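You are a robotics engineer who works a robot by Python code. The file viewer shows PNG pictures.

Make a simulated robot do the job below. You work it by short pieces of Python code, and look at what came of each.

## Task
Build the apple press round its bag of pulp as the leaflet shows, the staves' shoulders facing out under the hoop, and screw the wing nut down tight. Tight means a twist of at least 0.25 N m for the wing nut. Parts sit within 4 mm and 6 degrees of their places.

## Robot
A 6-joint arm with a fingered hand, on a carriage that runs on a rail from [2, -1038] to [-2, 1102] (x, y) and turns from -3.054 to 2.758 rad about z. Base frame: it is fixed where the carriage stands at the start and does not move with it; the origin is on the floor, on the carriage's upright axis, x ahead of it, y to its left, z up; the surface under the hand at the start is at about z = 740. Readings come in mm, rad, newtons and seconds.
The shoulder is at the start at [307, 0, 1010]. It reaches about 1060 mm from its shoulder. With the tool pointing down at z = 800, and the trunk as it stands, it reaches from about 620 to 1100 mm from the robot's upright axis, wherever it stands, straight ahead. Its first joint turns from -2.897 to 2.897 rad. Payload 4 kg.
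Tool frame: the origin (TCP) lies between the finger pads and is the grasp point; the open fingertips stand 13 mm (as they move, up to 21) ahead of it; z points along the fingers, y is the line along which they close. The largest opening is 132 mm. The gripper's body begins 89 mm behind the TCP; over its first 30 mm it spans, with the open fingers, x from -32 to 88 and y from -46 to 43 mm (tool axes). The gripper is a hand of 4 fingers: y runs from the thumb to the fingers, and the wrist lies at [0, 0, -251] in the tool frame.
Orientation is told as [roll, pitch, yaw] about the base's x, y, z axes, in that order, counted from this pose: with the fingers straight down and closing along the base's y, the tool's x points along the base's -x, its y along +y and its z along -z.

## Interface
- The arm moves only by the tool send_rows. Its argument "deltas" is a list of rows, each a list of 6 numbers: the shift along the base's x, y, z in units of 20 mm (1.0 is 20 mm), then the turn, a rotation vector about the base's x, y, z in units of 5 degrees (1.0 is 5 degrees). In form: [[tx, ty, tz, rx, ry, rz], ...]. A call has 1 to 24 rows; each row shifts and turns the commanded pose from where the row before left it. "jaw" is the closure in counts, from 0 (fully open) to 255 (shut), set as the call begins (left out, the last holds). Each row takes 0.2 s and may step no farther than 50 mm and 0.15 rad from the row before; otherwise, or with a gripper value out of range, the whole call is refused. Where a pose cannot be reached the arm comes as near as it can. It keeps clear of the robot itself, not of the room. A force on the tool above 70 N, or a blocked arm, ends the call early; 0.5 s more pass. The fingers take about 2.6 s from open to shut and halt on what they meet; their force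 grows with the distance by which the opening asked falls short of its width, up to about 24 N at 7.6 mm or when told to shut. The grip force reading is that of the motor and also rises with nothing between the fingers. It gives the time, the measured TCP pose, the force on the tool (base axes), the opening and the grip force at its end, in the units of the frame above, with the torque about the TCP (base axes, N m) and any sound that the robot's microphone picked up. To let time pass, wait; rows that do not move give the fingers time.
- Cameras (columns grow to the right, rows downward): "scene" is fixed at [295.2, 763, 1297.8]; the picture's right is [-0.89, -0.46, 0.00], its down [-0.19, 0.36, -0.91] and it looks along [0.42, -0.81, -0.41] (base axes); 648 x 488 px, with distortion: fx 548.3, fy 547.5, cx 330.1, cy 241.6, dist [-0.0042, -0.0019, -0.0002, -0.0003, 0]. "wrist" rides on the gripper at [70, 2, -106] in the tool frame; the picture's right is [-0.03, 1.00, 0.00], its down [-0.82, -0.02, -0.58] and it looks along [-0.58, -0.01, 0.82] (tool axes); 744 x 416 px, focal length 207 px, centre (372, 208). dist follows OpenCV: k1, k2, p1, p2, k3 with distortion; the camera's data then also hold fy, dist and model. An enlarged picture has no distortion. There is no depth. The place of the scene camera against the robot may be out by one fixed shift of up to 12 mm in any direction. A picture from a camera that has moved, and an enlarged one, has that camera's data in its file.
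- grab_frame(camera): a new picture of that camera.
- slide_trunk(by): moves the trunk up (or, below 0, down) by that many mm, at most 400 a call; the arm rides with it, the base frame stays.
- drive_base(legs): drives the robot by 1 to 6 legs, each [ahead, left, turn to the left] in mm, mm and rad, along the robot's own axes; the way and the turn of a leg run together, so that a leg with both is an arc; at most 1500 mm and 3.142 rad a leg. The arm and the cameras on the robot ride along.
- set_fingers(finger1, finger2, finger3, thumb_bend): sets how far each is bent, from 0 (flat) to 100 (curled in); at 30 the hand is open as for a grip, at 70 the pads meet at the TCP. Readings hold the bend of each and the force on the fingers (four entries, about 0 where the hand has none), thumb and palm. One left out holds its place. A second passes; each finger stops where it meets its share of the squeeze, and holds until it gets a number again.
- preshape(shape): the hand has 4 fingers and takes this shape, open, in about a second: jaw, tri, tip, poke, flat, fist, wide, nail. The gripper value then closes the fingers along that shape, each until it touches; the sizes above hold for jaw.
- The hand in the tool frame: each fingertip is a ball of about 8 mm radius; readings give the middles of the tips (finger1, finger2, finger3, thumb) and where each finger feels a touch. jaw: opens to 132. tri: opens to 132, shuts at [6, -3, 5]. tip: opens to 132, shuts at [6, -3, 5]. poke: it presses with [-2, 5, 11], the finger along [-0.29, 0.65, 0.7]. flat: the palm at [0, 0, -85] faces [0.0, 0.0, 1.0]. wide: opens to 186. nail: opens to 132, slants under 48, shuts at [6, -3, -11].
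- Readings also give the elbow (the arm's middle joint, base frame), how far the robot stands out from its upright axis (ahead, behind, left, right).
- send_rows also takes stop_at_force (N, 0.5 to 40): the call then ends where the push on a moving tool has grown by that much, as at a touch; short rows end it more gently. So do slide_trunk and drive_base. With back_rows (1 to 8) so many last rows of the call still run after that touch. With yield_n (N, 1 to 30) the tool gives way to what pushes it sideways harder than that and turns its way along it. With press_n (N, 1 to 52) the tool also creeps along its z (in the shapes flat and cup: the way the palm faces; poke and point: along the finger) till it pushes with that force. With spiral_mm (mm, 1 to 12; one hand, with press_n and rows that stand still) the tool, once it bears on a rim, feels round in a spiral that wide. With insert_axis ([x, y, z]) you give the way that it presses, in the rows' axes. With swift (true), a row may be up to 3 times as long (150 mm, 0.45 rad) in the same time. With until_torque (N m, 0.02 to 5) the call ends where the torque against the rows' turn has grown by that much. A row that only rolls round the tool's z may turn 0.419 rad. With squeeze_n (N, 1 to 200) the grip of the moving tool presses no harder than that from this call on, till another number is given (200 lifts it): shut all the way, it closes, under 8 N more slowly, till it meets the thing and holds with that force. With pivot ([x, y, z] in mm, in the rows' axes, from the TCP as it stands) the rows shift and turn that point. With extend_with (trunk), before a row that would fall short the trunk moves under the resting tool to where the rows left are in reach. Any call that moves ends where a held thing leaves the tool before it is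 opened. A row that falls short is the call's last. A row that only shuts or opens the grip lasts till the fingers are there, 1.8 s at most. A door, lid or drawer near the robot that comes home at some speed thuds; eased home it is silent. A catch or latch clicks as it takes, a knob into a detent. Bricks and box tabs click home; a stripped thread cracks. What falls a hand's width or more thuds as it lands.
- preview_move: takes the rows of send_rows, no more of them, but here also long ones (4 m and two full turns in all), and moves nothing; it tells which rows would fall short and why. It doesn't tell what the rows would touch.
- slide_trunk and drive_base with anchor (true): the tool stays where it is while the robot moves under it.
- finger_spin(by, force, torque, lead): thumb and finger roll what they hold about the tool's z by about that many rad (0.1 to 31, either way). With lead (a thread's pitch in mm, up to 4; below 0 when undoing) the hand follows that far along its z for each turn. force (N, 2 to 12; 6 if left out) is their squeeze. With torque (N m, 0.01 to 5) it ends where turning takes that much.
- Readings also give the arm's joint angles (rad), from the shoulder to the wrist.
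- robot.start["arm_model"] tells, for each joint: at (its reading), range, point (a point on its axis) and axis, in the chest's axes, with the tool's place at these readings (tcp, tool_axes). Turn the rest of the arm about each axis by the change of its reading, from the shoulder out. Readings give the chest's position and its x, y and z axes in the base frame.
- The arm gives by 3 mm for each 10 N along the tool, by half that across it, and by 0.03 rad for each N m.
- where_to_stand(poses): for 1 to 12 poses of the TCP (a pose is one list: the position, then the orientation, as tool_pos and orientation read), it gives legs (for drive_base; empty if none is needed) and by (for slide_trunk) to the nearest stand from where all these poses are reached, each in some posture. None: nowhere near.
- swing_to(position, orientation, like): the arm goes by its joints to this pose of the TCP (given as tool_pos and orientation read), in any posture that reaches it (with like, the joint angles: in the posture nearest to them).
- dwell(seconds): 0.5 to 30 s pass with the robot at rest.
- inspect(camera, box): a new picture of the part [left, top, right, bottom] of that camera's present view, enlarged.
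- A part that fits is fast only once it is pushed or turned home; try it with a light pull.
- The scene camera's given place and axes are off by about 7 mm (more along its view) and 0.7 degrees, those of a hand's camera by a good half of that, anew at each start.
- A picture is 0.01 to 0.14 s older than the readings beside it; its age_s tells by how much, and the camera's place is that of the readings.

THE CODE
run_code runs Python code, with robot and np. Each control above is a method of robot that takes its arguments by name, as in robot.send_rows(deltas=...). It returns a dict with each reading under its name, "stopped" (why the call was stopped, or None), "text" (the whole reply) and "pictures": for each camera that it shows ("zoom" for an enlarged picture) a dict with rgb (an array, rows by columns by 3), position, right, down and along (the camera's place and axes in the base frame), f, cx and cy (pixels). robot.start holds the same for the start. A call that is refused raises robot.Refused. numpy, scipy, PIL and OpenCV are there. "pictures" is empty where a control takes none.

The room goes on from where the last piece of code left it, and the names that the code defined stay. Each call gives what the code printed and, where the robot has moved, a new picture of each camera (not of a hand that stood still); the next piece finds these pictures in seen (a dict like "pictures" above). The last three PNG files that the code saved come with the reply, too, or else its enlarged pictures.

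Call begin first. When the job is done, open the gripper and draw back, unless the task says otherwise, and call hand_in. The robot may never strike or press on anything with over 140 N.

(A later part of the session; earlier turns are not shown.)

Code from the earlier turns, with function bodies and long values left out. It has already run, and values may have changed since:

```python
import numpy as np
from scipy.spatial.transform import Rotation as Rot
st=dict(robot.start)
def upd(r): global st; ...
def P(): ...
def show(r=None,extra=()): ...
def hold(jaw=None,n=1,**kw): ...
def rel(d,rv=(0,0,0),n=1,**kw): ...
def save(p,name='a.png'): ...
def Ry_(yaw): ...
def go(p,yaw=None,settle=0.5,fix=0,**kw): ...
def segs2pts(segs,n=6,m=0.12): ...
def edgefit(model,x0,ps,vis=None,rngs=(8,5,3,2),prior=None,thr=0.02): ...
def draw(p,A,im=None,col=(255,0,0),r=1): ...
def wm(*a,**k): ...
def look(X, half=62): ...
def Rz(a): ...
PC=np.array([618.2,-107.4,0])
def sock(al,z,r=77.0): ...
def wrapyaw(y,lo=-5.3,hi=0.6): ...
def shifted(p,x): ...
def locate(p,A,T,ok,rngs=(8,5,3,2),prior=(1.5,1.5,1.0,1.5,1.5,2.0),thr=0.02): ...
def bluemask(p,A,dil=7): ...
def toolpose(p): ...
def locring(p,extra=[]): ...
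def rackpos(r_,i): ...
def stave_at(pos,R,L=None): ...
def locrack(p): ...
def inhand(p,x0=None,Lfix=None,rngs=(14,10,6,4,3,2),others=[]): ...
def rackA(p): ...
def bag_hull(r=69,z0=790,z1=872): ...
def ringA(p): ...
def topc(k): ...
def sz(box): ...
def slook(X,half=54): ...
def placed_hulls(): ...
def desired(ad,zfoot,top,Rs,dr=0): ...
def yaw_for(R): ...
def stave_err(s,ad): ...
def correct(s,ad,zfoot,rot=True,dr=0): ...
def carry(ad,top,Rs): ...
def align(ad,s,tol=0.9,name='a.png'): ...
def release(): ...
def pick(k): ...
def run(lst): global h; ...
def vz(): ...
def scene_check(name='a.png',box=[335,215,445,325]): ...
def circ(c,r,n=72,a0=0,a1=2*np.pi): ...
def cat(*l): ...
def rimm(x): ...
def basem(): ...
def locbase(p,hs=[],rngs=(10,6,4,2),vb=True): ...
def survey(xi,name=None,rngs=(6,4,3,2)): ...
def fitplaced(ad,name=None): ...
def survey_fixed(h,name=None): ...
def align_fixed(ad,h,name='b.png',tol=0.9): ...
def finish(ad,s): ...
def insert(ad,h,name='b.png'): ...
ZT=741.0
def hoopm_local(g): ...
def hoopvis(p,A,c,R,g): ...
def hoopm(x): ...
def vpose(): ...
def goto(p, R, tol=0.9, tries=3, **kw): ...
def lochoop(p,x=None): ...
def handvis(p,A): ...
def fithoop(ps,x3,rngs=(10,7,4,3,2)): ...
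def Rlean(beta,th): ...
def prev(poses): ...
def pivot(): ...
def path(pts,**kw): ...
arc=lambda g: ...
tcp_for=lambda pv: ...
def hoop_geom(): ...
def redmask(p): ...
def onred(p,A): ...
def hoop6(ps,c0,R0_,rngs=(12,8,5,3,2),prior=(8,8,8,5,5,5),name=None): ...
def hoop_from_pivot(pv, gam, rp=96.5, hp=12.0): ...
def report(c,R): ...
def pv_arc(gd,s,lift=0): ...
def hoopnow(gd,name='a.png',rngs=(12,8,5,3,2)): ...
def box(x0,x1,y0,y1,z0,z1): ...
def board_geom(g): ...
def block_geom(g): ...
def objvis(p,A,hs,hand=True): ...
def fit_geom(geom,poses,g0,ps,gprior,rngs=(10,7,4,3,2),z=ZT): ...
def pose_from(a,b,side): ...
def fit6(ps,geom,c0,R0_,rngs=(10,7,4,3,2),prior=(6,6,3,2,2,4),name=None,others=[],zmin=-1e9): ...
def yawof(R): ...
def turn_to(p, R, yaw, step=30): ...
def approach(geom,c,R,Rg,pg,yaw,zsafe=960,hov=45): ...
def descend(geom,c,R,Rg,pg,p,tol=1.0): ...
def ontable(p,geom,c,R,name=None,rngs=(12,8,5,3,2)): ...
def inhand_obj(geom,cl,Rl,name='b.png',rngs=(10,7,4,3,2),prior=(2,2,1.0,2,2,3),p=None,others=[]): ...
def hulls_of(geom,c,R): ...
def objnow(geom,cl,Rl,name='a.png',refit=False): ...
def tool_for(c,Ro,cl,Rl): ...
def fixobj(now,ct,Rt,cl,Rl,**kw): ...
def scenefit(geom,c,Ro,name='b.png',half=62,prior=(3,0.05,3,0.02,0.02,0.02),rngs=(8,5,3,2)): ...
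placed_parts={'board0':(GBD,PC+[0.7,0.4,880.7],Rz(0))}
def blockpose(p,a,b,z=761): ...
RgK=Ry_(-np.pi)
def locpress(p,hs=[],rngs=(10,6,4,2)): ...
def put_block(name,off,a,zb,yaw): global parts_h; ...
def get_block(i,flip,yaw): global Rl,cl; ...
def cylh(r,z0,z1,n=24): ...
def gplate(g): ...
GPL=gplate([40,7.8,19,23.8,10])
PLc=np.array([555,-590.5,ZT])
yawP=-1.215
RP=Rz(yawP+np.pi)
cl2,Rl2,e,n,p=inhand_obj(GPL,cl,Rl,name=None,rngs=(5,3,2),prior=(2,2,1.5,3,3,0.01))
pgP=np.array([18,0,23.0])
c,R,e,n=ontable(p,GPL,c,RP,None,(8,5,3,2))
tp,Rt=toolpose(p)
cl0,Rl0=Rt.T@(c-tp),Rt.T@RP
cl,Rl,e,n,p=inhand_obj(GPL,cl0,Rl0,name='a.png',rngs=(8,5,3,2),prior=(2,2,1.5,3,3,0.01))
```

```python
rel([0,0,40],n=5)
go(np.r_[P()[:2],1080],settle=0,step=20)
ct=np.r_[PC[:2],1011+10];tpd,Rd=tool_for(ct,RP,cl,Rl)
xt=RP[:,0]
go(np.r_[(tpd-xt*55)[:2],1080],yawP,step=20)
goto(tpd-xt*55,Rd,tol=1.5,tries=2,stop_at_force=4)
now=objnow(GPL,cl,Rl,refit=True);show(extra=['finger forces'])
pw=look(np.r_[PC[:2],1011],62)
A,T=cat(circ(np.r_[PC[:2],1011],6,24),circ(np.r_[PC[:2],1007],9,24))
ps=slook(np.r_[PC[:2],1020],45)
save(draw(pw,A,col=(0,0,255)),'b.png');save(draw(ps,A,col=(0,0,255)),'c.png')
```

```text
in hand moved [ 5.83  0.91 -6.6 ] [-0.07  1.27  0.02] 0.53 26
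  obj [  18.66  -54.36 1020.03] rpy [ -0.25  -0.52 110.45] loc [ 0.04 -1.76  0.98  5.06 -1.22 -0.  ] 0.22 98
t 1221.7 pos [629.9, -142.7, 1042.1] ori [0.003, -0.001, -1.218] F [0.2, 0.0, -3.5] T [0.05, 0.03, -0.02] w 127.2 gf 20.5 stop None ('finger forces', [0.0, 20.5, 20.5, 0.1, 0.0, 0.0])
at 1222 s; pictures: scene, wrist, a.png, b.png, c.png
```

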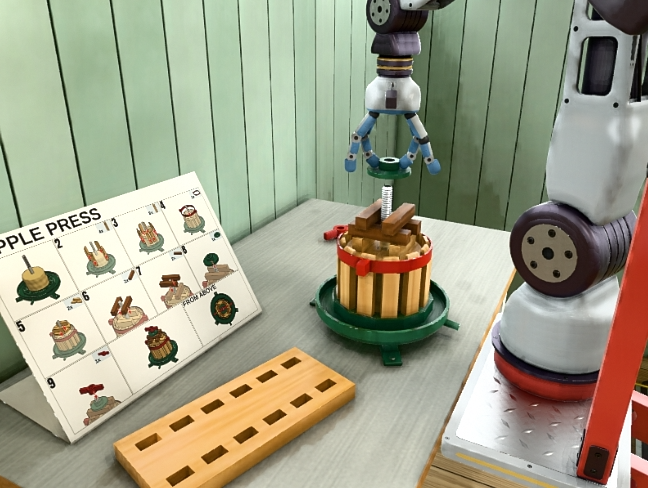

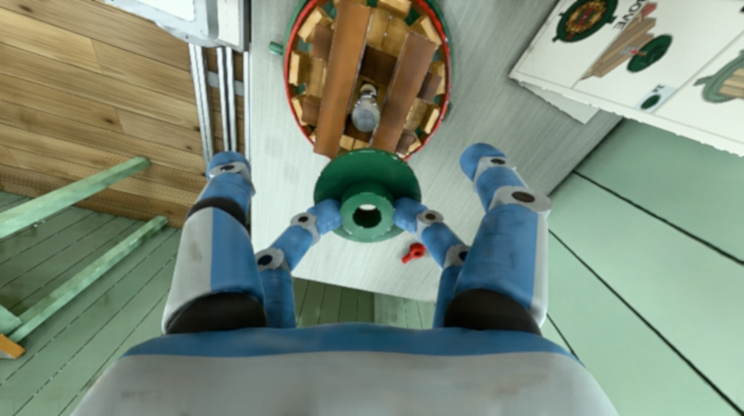

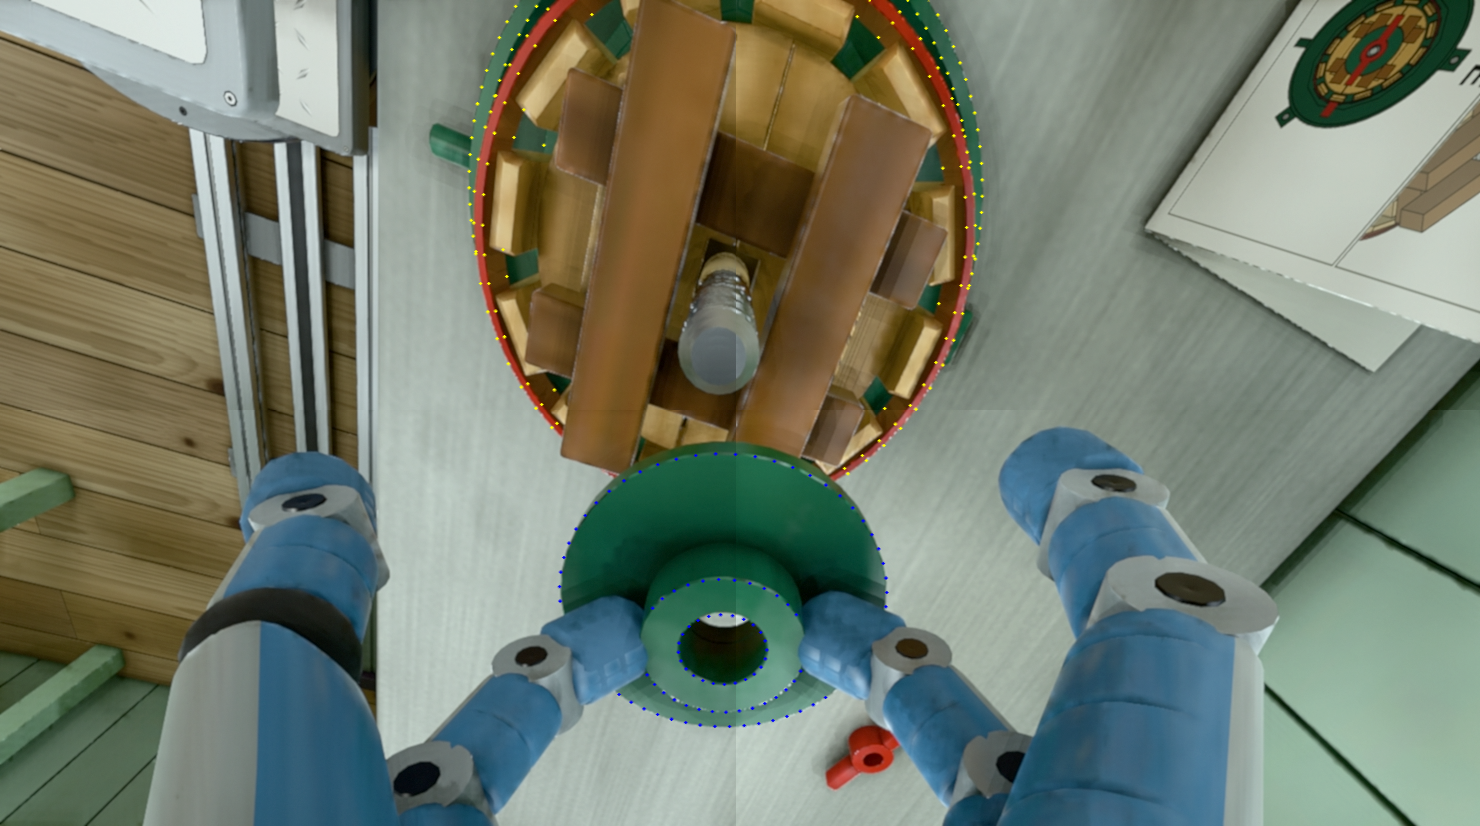

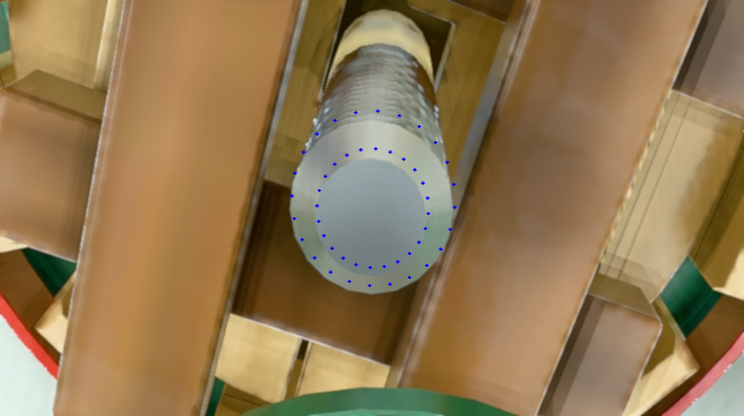

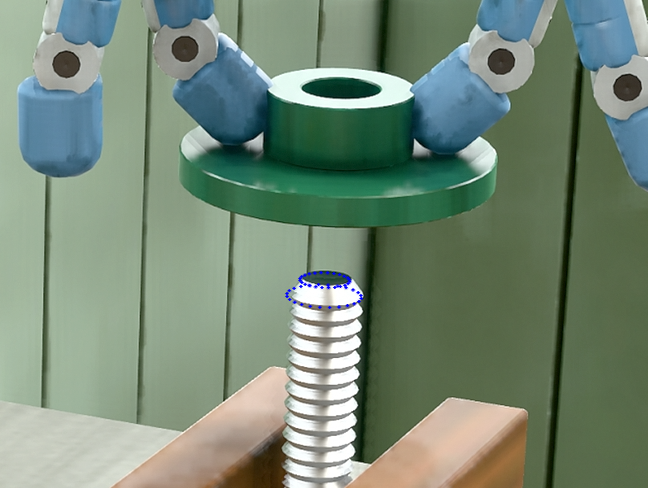

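```python
def spindle_in(p):
    mod=lambda x:cat(circ([x[0],x[1],1011],x[2],24),circ([x[0],x[1],1007.3],x[3],36))
    x,e,n=edgefit(mod,[PC[0],PC[1],5.9,9],[p],None,rngs=(14,10,6,3),prior=(3,3,0.3,0.3),thr=0.01)
    return x,e,n,draw(p,mod(x)[0],col=(0,0,255))
x,e,n,im=spindle_in(pw);print(x-np.r_[PC[:2],0,0],e,n);save(im,'b.png')
tp,Rt=toolpose(pw);cp=tp+Rt@cl;print('plate',cp-PC,'shift needed',x[:2]-cp[:2],' by locpress',PC[:2]-now[0][:2])
offl=(x[:2]-cp[:2])-(PC[:2]-now[0][:2]);print(offl)
tgt=np.r_[PC[:2]+offl,1011+5]
rel(np.r_[(tgt-now[0])[:2],0],n=6,stop_at_force=4);upd(robot.dwell(seconds=0.5))
for it in range(3):
    now=objnow(GPL,cl,Rl)
    if np.linalg.norm((now[0]-tgt)[:2])<0.7 and abs(now[0][2]-tgt[2])<2.5: break
    fixobj(now,tgt,RP,cl,Rl,stop_at_force=3)
ps=slook(np.r_[PC[:2],1020],45)
A=GPL[0][0]@now[1].T+now[0];save(draw(ps,A,col=(0,0,255)),'c.png')
```

```text
[ 0.07 -0.91  5.95  8.97] 0.2120042159873482 59
plate [  18.45  -53.28 1019.44] shift needed [-18.39  52.36]  by locpress [-18.66  54.36]
[ 0.27 -1.99]
  obj [  -0.57   -0.86 1019.49] rpy [ -0.28  -0.58 110.41] loc [ 0.17 -1.49  1.01  6.7   0.1   0.06] 0.37 185
  obj [  -0.49   -1.21 1017.77] rpy [  0.2   -0.13 110.34] loc [-0.49 -0.89  0.8   5.7   0.02  0.01] 0.36 169
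  obj [   1.35   -2.17 1016.22] rpy [  0.24  -0.18 110.25] loc [-0.11 -2.41  0.33  8.05 -0.03  0.03] 0.37 171
at 1228 s; pictures: scene, wrist, b.png, a.png, c.png
```

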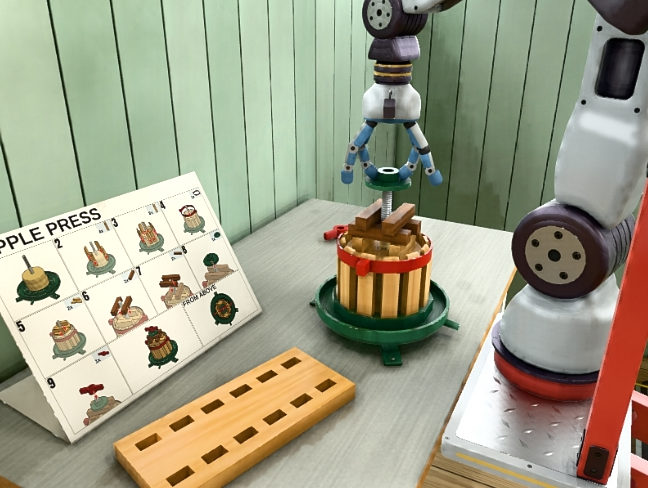

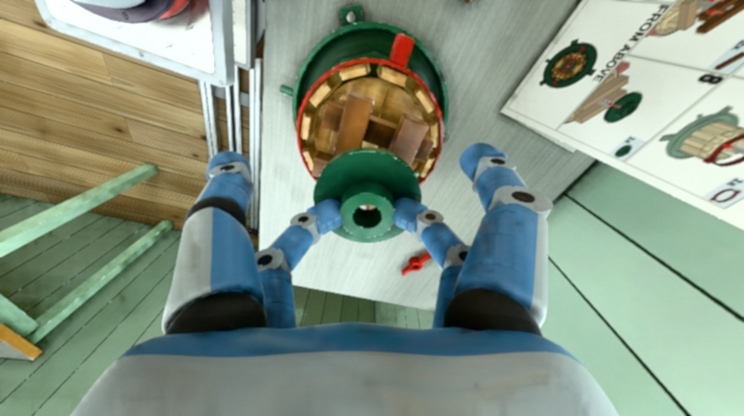

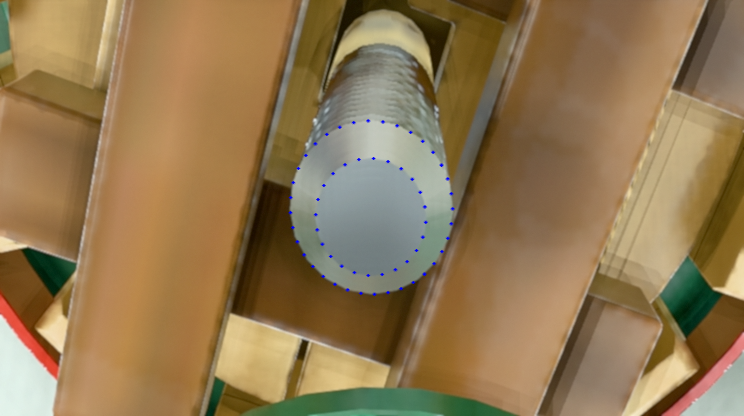

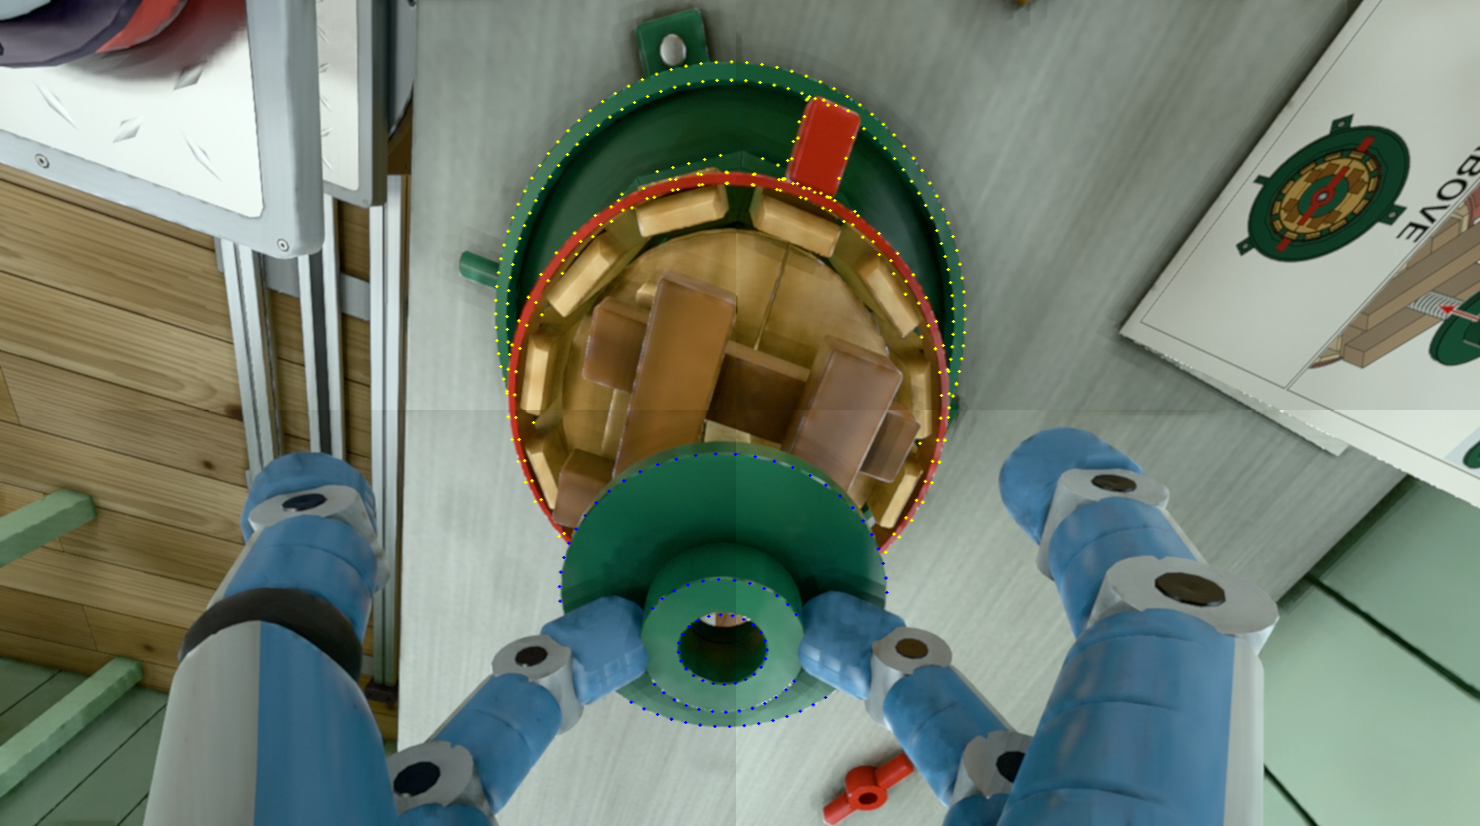

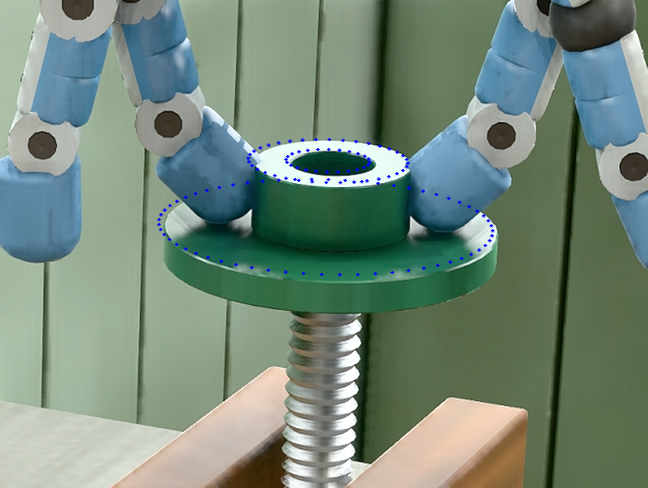

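```python
def mf(n=4):
    hold(n=n);return np.array(st['mean force'])
def mfd(s=0.6):
    upd(robot.dwell(seconds=s));return np.array(st['mean force'] if st.get('mean force') is not None else st['ft_force'])
f0=mfd();print(f0)
r=rel([0.3,0.3,-12],n=12,stop_at_force=2.5);show();print(mfd()-f0,st['wrist_torque'])
now=objnow(GPL,cl,Rl)
ps=slook(np.r_[PC[:2],1000],45);save(ps,'c.png')
```

```text
[ 0.28  0.12 -3.67]
t 1231.3 pos [611.7, -90.8, 1025.8] ori [-0.004, -0.01, -1.218] F [-0.9, -1.4, -3.4] T [0.09, 0.02, -0.01] w 127.2 gf 20.5 stop None
[-0.19  0.29  0.56] [0.05, 0.01, 0.0]
  obj [  -0.36   -2.03 1004.47] rpy [  0.16  -0.12 110.38] loc [ 0.18 -1.75 -0.01  4.99  0.12  0.1 ] 0.37 176
at 1232 s; pictures: scene, wrist, a.png, c.png
```

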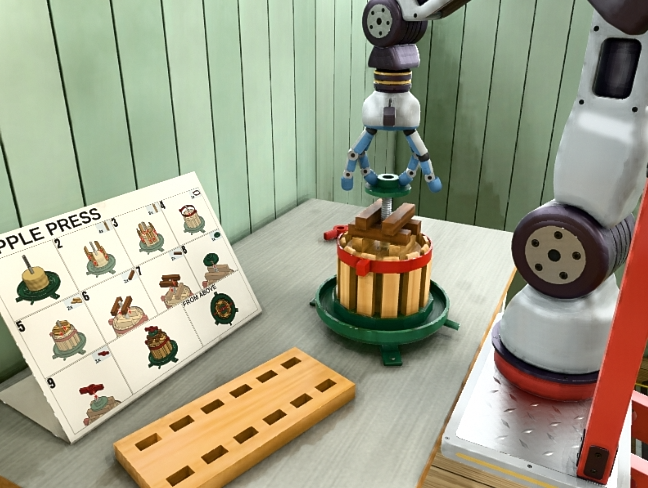

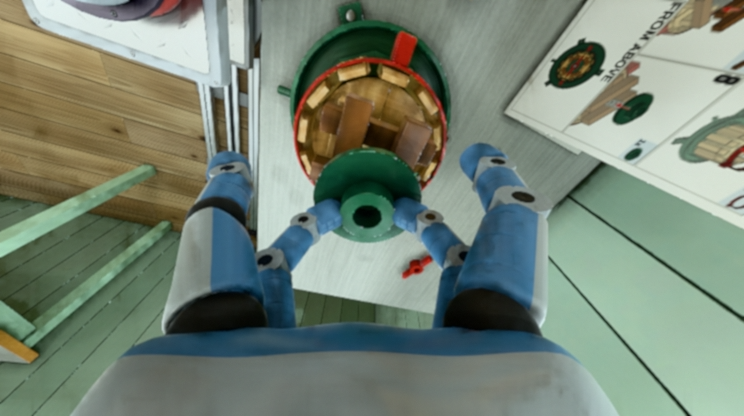

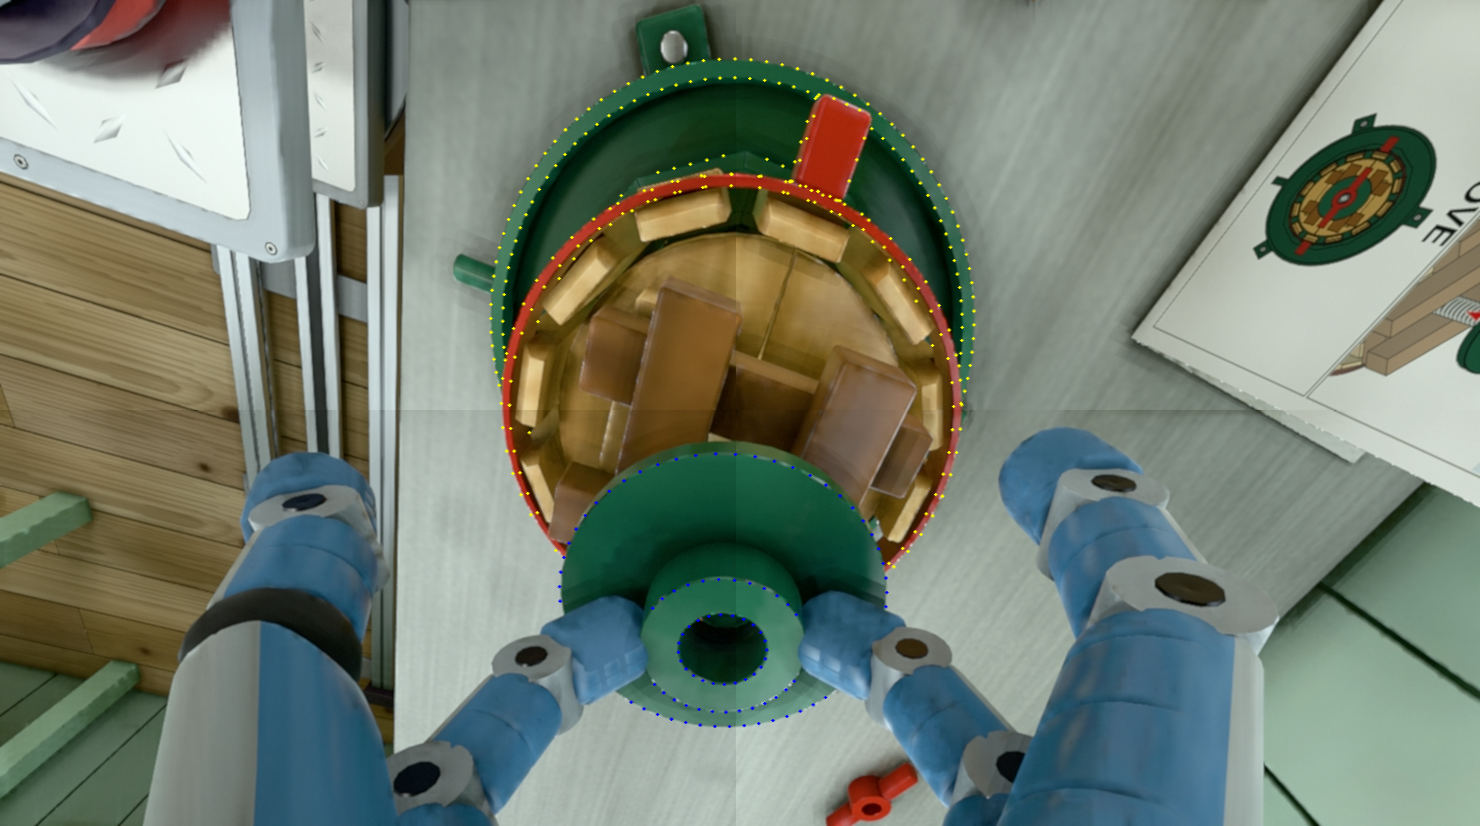

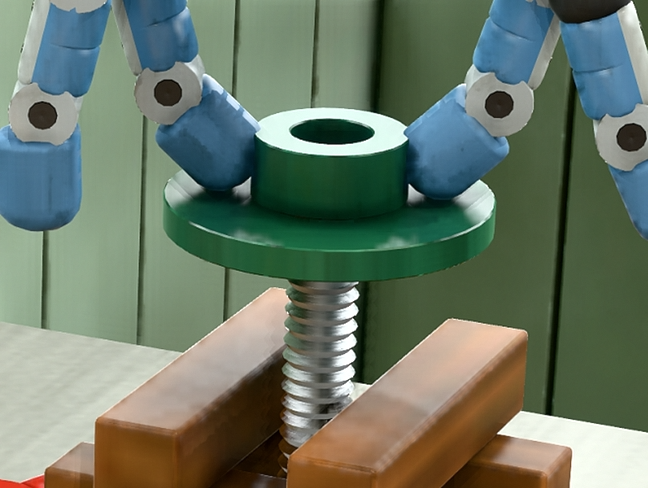

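```python
for k in range(5):
    z=vpose()[0][2]-cl[2]
    if z<970: break
    r=rel([0,0,-min(12,z-969)],n=8,stop_at_force=3);f=mfd()-f0;print(vpose()[0]+vpose()[1]@cl-PC,f,r['stopped'])
    if np.linalg.norm(f[:2])>1.2: rel(np.r_[f[:2]/np.linalg.norm(f[:2])*0.7,0],n=1)
    if r['stopped']: break
now=objnow(GPL,cl,Rl)
ps=slook(np.r_[PC[:2],985],55);save(ps,'c.png')
```

```text
[  0.92  -0.21 993.18] [-0.48 -0.21  0.  ] None
[  0.06  -1.54 978.99] [-0.55 -0.08  0.25] None
[  0.97  -1.37 969.84] [-0.18  0.11 -0.19] None
  obj [  0.78  -2.56 969.78] rpy [  0.26  -0.1  110.74] loc [-0.91 -1.71  0.37  4.58 -0.1   6.03] 0.41 153
at 1240 s; pictures: scene, wrist, a.png, c.png
```

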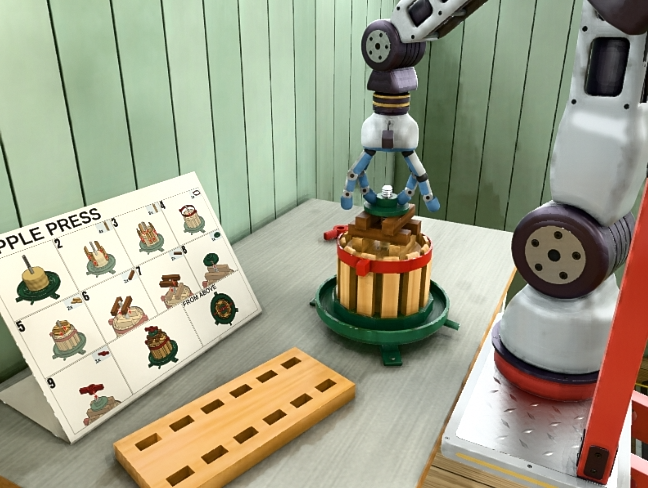

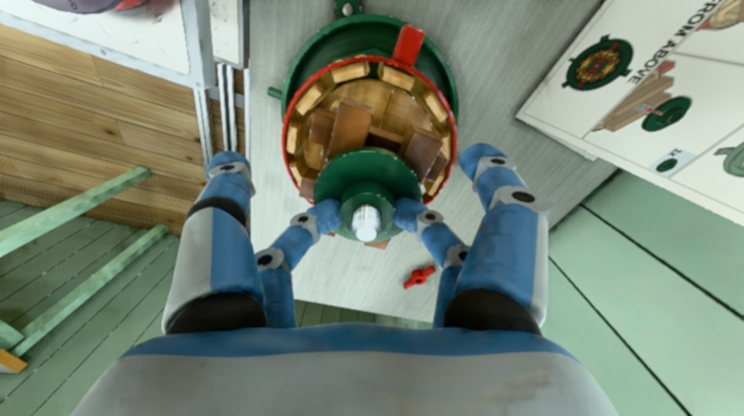

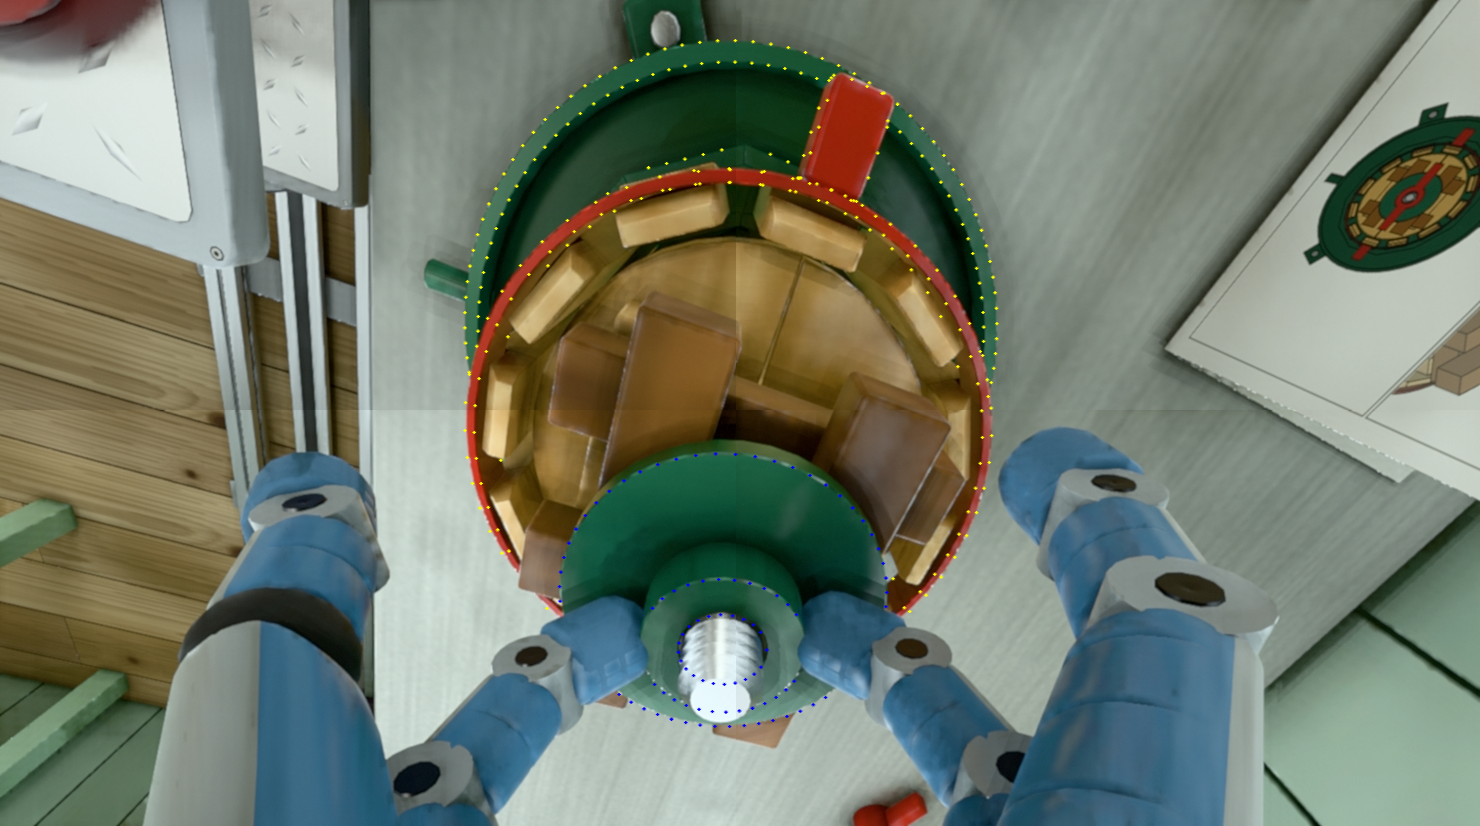

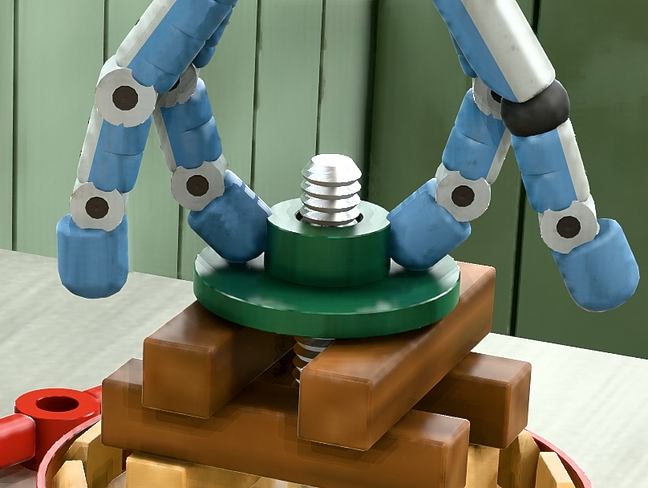

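```python
r=rel([0,0,-6],n=10,stop_at_force=3.3);f=mfd();print(vpose()[0]+vpose()[1]@cl-PC,f,r['stopped'])
for k in range(3):
    if f[2]>-1.2: break
    rel([0,0,-0.7],n=1);f=mfd();print(vpose()[0]+vpose()[1]@cl-PC,f)
now=objnow(GPL,cl,Rl)
if now[0][2]<968.5:
    upd(robot.set_fingers(finger2=54,finger3=54));show(extra=['fingertips','finger forces'])
    r=rel([0,0,25],n=5,stop_at_force=3);print(r['stopped'])
    if not r['stopped']: rel([0,0,60],n=4)
    placed_parts['plate']=(GPL,np.r_[PC[:2],967],np.eye(3));parts_h=sum([hulls_of(*v) for v in placed_parts.values()],[])
ps=slook(np.r_[PC[:2],970],60);save(ps,'c.png')
```

```text
[  0.92  -0.54 967.68] [-0.22  0.45 -2.56] stopped in row 10: the force on the tool changed by as much as was asked; the commanded pose now lies on the row's line, as far along as the tool got
[  0.92  -0.54 967.68] [-0.3   0.13 -2.42]
[  0.48  -0.12 967.37] [ 0.31 -0.71 -0.99]
  obj [ -0.    -1.31 967.13] rpy [  0.16   0.03 110.71] loc [-0.77 -2.04  0.11  4.54  0.02  6.91] 0.43 155
t 1245.8 pos [611.7, -89.7, 988.4] ori [-0.004, -0.012, -1.218] F [0.3, -0.2, 0.7] T [0.0, 0.0, 0.02] w 134.6 gf 0.1 stop None ('fingertips', [[18.3, 74.4, 4.5], [-17.4, 34.7, 5.1], [-18.3, -35.0, 4.9], [18.2, -76.2, 4.5]]) ('finger forces', [0.0, 0.5, 0.1, 0.0, 0.1, 0.0])
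None
at 1248 s; pictures: scene, wrist, a.png, c.png
```

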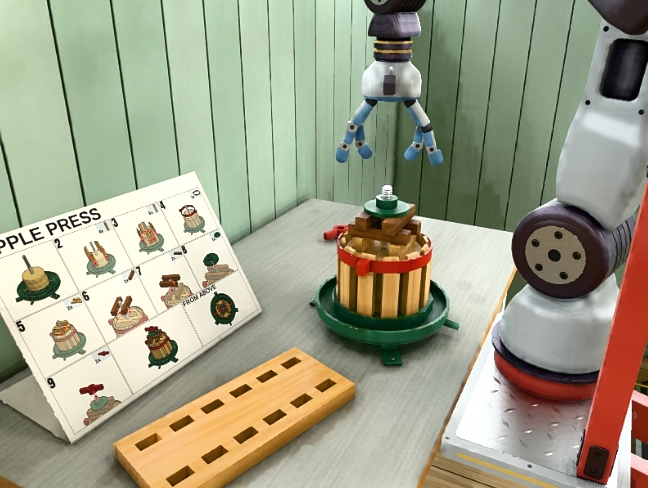

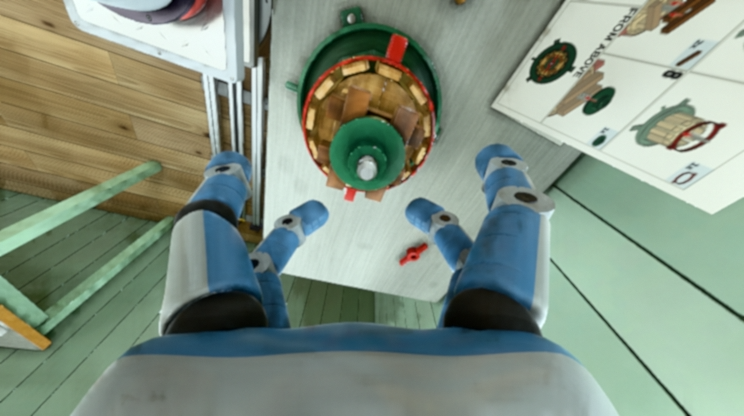

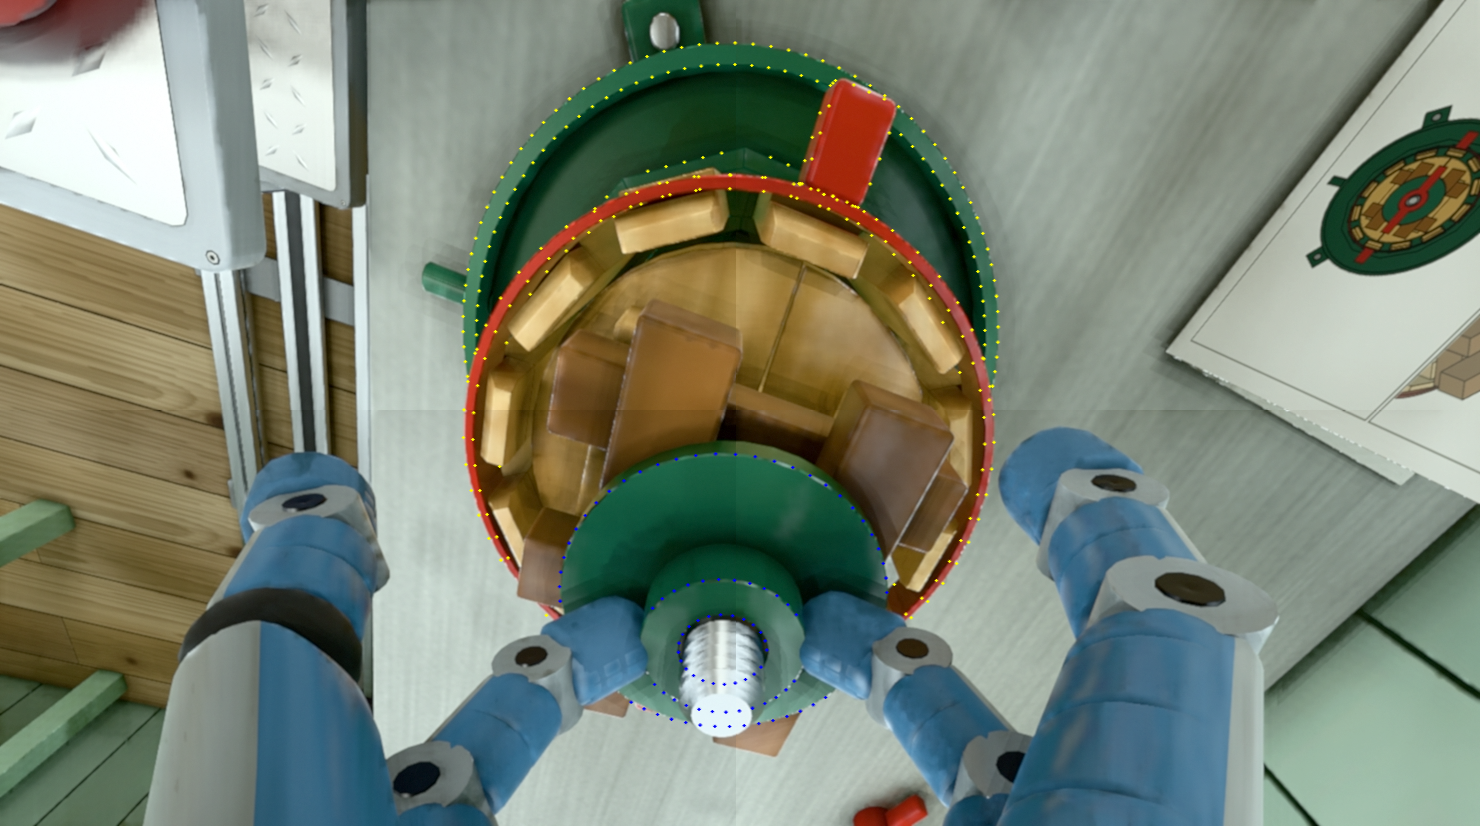

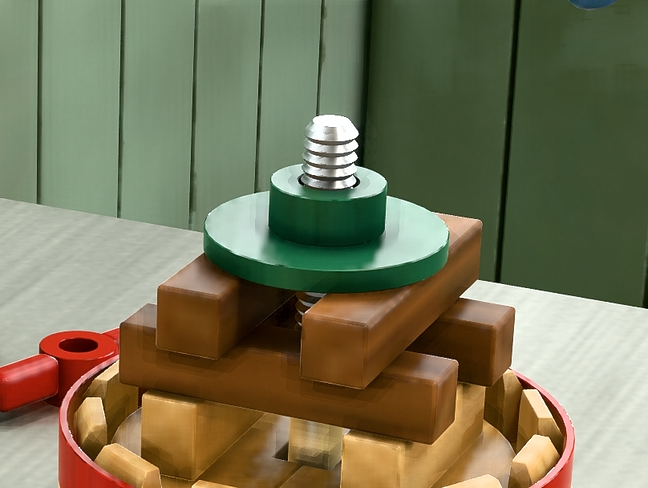

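```python
upd(robot.set_fingers(finger1=26,thumb_bend=24,finger2=26,finger3=26))
NC=np.array([869,-440,ZT]);an=1.22-np.pi/2   # nut frame: wings along local y
go(np.r_[P()[:2],1090],settle=0)
go([869,-440,1090],-0.35,settle=0)
NV=[]
for yaw,off,z in [(-0.35,0,830),(-0.35,50,800),(-1.9,20,815),(-3.49,0,830),(-3.49,50,800)]:
    xt=Ry_(yaw)[:,0]
    go(np.r_[NC[:2]+xt[:2]*off,max(z,830)],yaw,step=30,settle=0)
    go(np.r_[NC[:2]+xt[:2]*off,z],yaw,step=30)
    NV.append(look(NC+[0,0,12],125))
    if z<830: go(np.r_[P()[:2],830],settle=0)
save(np.vstack([np.hstack([NV[0]['rgb'],NV[1]['rgb']]),np.hstack([NV[2]['rgb'],NV[4]['rgb']])]),'a.png')
sp_=slook(NC+[0,0,10],40);save(sp_,'b.png')
```

```text
at 1271 s; pictures: scene, wrist, a.png, b.png
```

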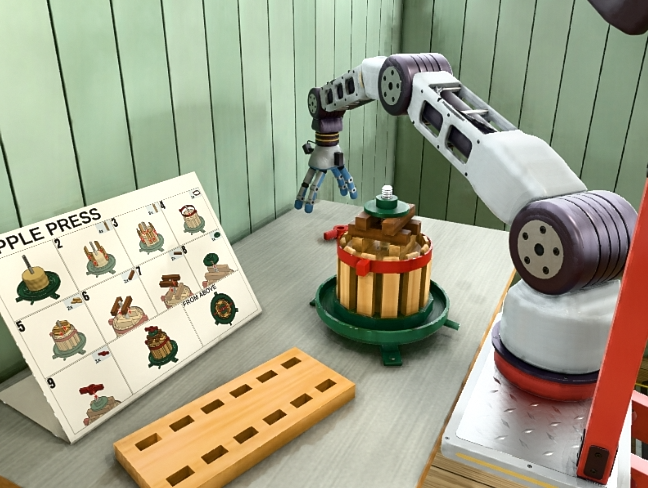

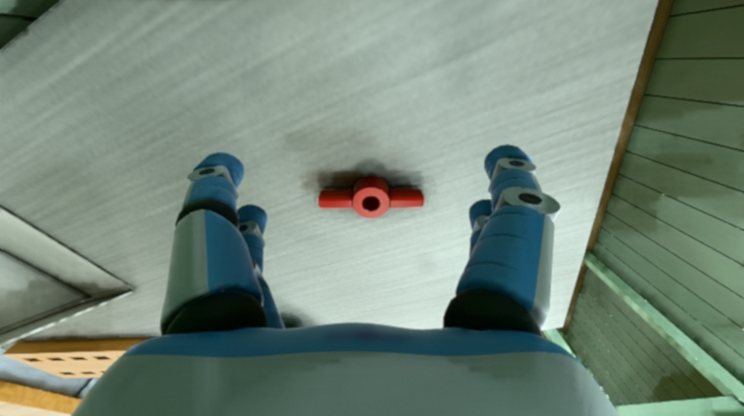

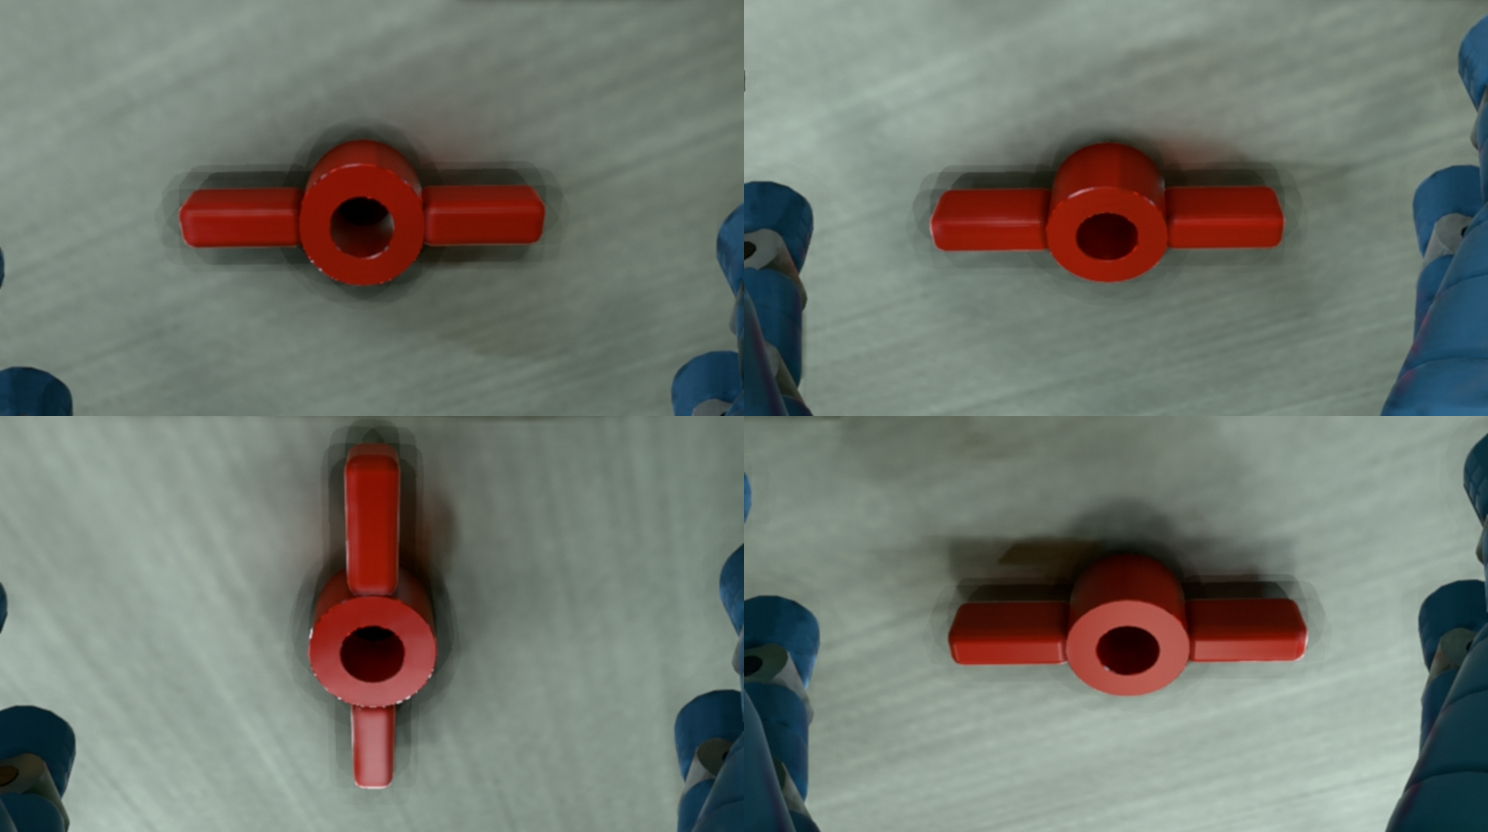

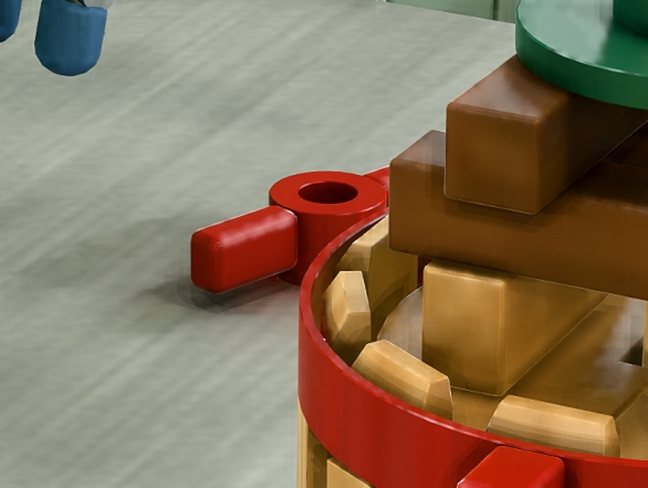

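```python
def gnut(g):
    rh,hh,rb,w,L,z0=g;k=0.8
    segs=[]
    for s in (1,-1):
        y0,y1=s*(rh+4),s*(L-4)
        for sx in (1,-1):
            segs+=[(np.array([sx*(w-k),y0,hh-k]),np.array([sx*(w-k),y1,hh-k])),(np.array([sx*(w-k),y0,z0+k]),np.array([sx*(w-k),y1,z0+k]))]
            segs+=[(np.array([sx*(w-k),s*(L-k),z0+3]),np.array([sx*(w-k),s*(L-k),hh-3]))]
        segs+=[(np.array([-w+2.5,s*(L-k),hh-k]),np.array([w-2.5,s*(L-k),hh-k]))]
    hs=[cylh(rh-0.3,0,hh-0.1),box(-w+k+0.1,w-k-0.1,-L+k+0.1,L-k-0.1,z0+k+0.1,hh-k-0.1)[0]]
    return cat(circ([0,0,hh],rh,36),circ([0,0,hh],rb,24),circ([0,0,1.05],rh,24),segs2pts(segs,4,0.1)),hs
ps_,gN,e,n,dr=fit_geom(gnut,[[869,-440,an]],[18.3,26,9.4,6,55,6],NV,[1,2,1,1,2,2],rngs=(8,6,4,3,2))
print(ps_,gN,e,n)
save(np.vstack([np.hstack([dr(NV[0]),dr(NV[1])]),np.hstack([dr(NV[2]),dr(NV[4])])]),'a.png');save(dr(sp_),'b.png')
```

```text
[[ 868.22 -442.78   -0.36]] [18.76 26.18  9.39  6.72 54.19  7.6 ] 0.44603759309215124 325
at 1271 s; pictures: a.png, b.png
```

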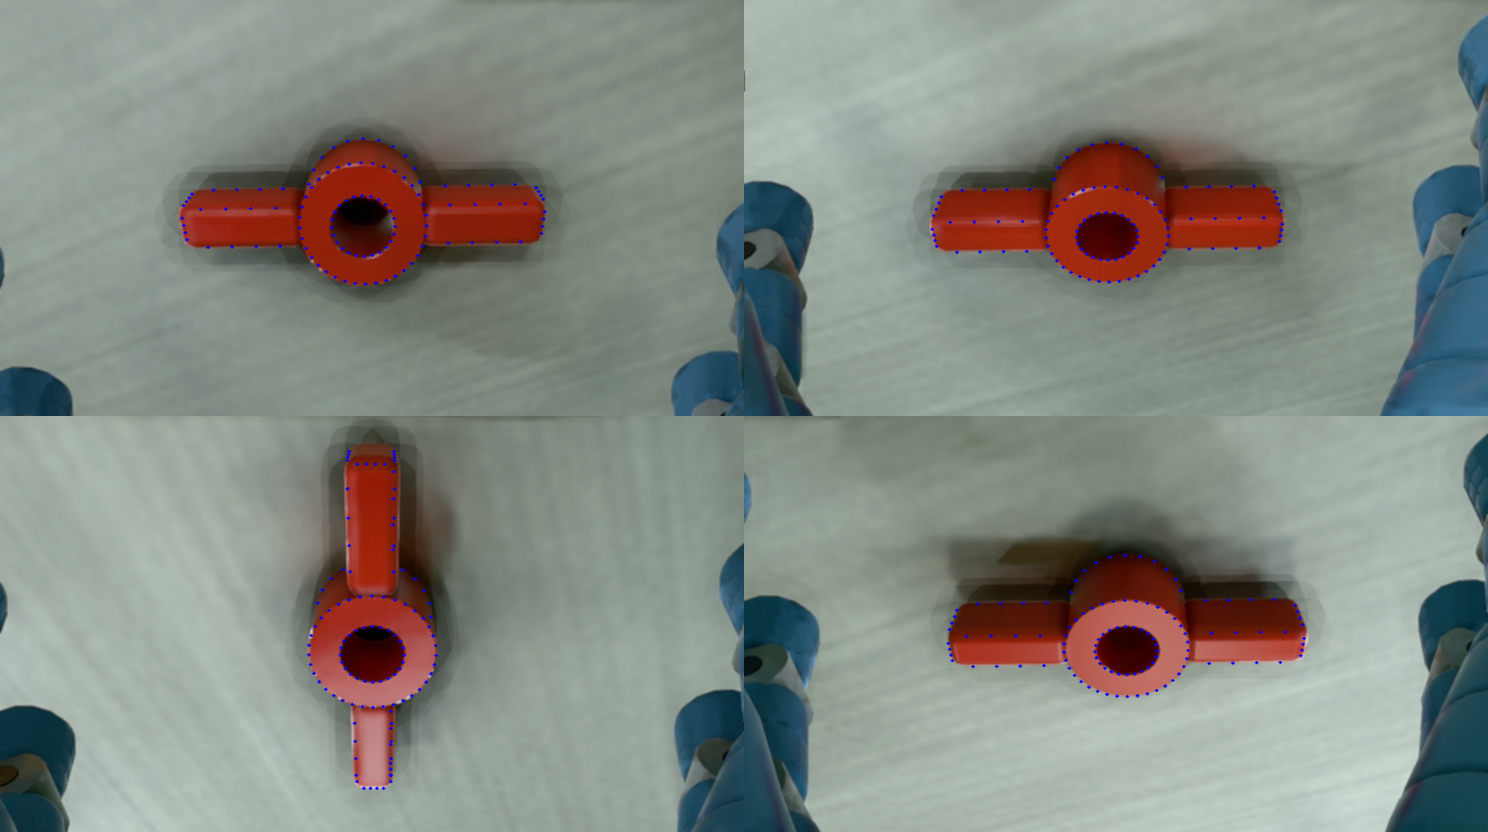

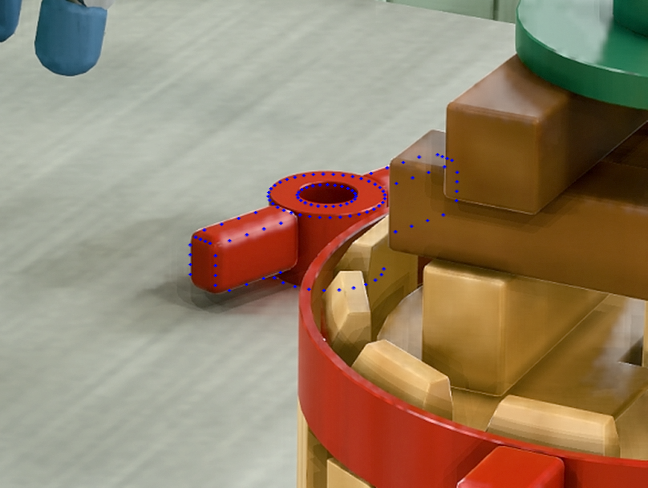

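```python
GN=gnut([18.8,26,9.4,6.8,54.5,7]);c=np.array([868.2,-442.8,ZT]);R=Rz(-0.36)
RgN=Rz(np.pi/2)@RgK;pgN=np.array([0,0,21.0])
print(Rot.from_matrix(R@RgN@Ry_(-0.36-np.pi/2).T).as_rotvec())
hold(120,n=3)
c,R,e,n,p=approach(GN,c,R,RgN,pgN,-0.36-np.pi/2,zsafe=860)
out=descend(GN,c,R,RgN,pgN,p);print(out[0]);show(extra=['fingertips'])
```

```text
[ 0.  0. -0.]
 seen [-0.89 -0.8   0.  ] -2.22 0.42 75
  err [-1.38 -1.78 45.29] [-0.31 -0.14 -2.2 ]
  fit 0.31 57
  err [-0.44  0.41  0.62] [0.09 0.07 1.24]
[ 868.21 -444.23  741.  ]
t 1285.0 pos [867.9, -443.0, 762.6] ori [0.001, -0.003, -1.973] F [-0.3, 0.6, 0.9] T [-0.02, 0.0, 0.03] w 70.0 gf 0.1 stop None ('fingertips', [[18.1, 43.5, 4.6], [-18.0, 42.0, 4.6], [-17.9, -43.4, 4.8], [17.9, -42.9, 4.2]])
at 1285 s; pictures: scene, wrist, a.png
```

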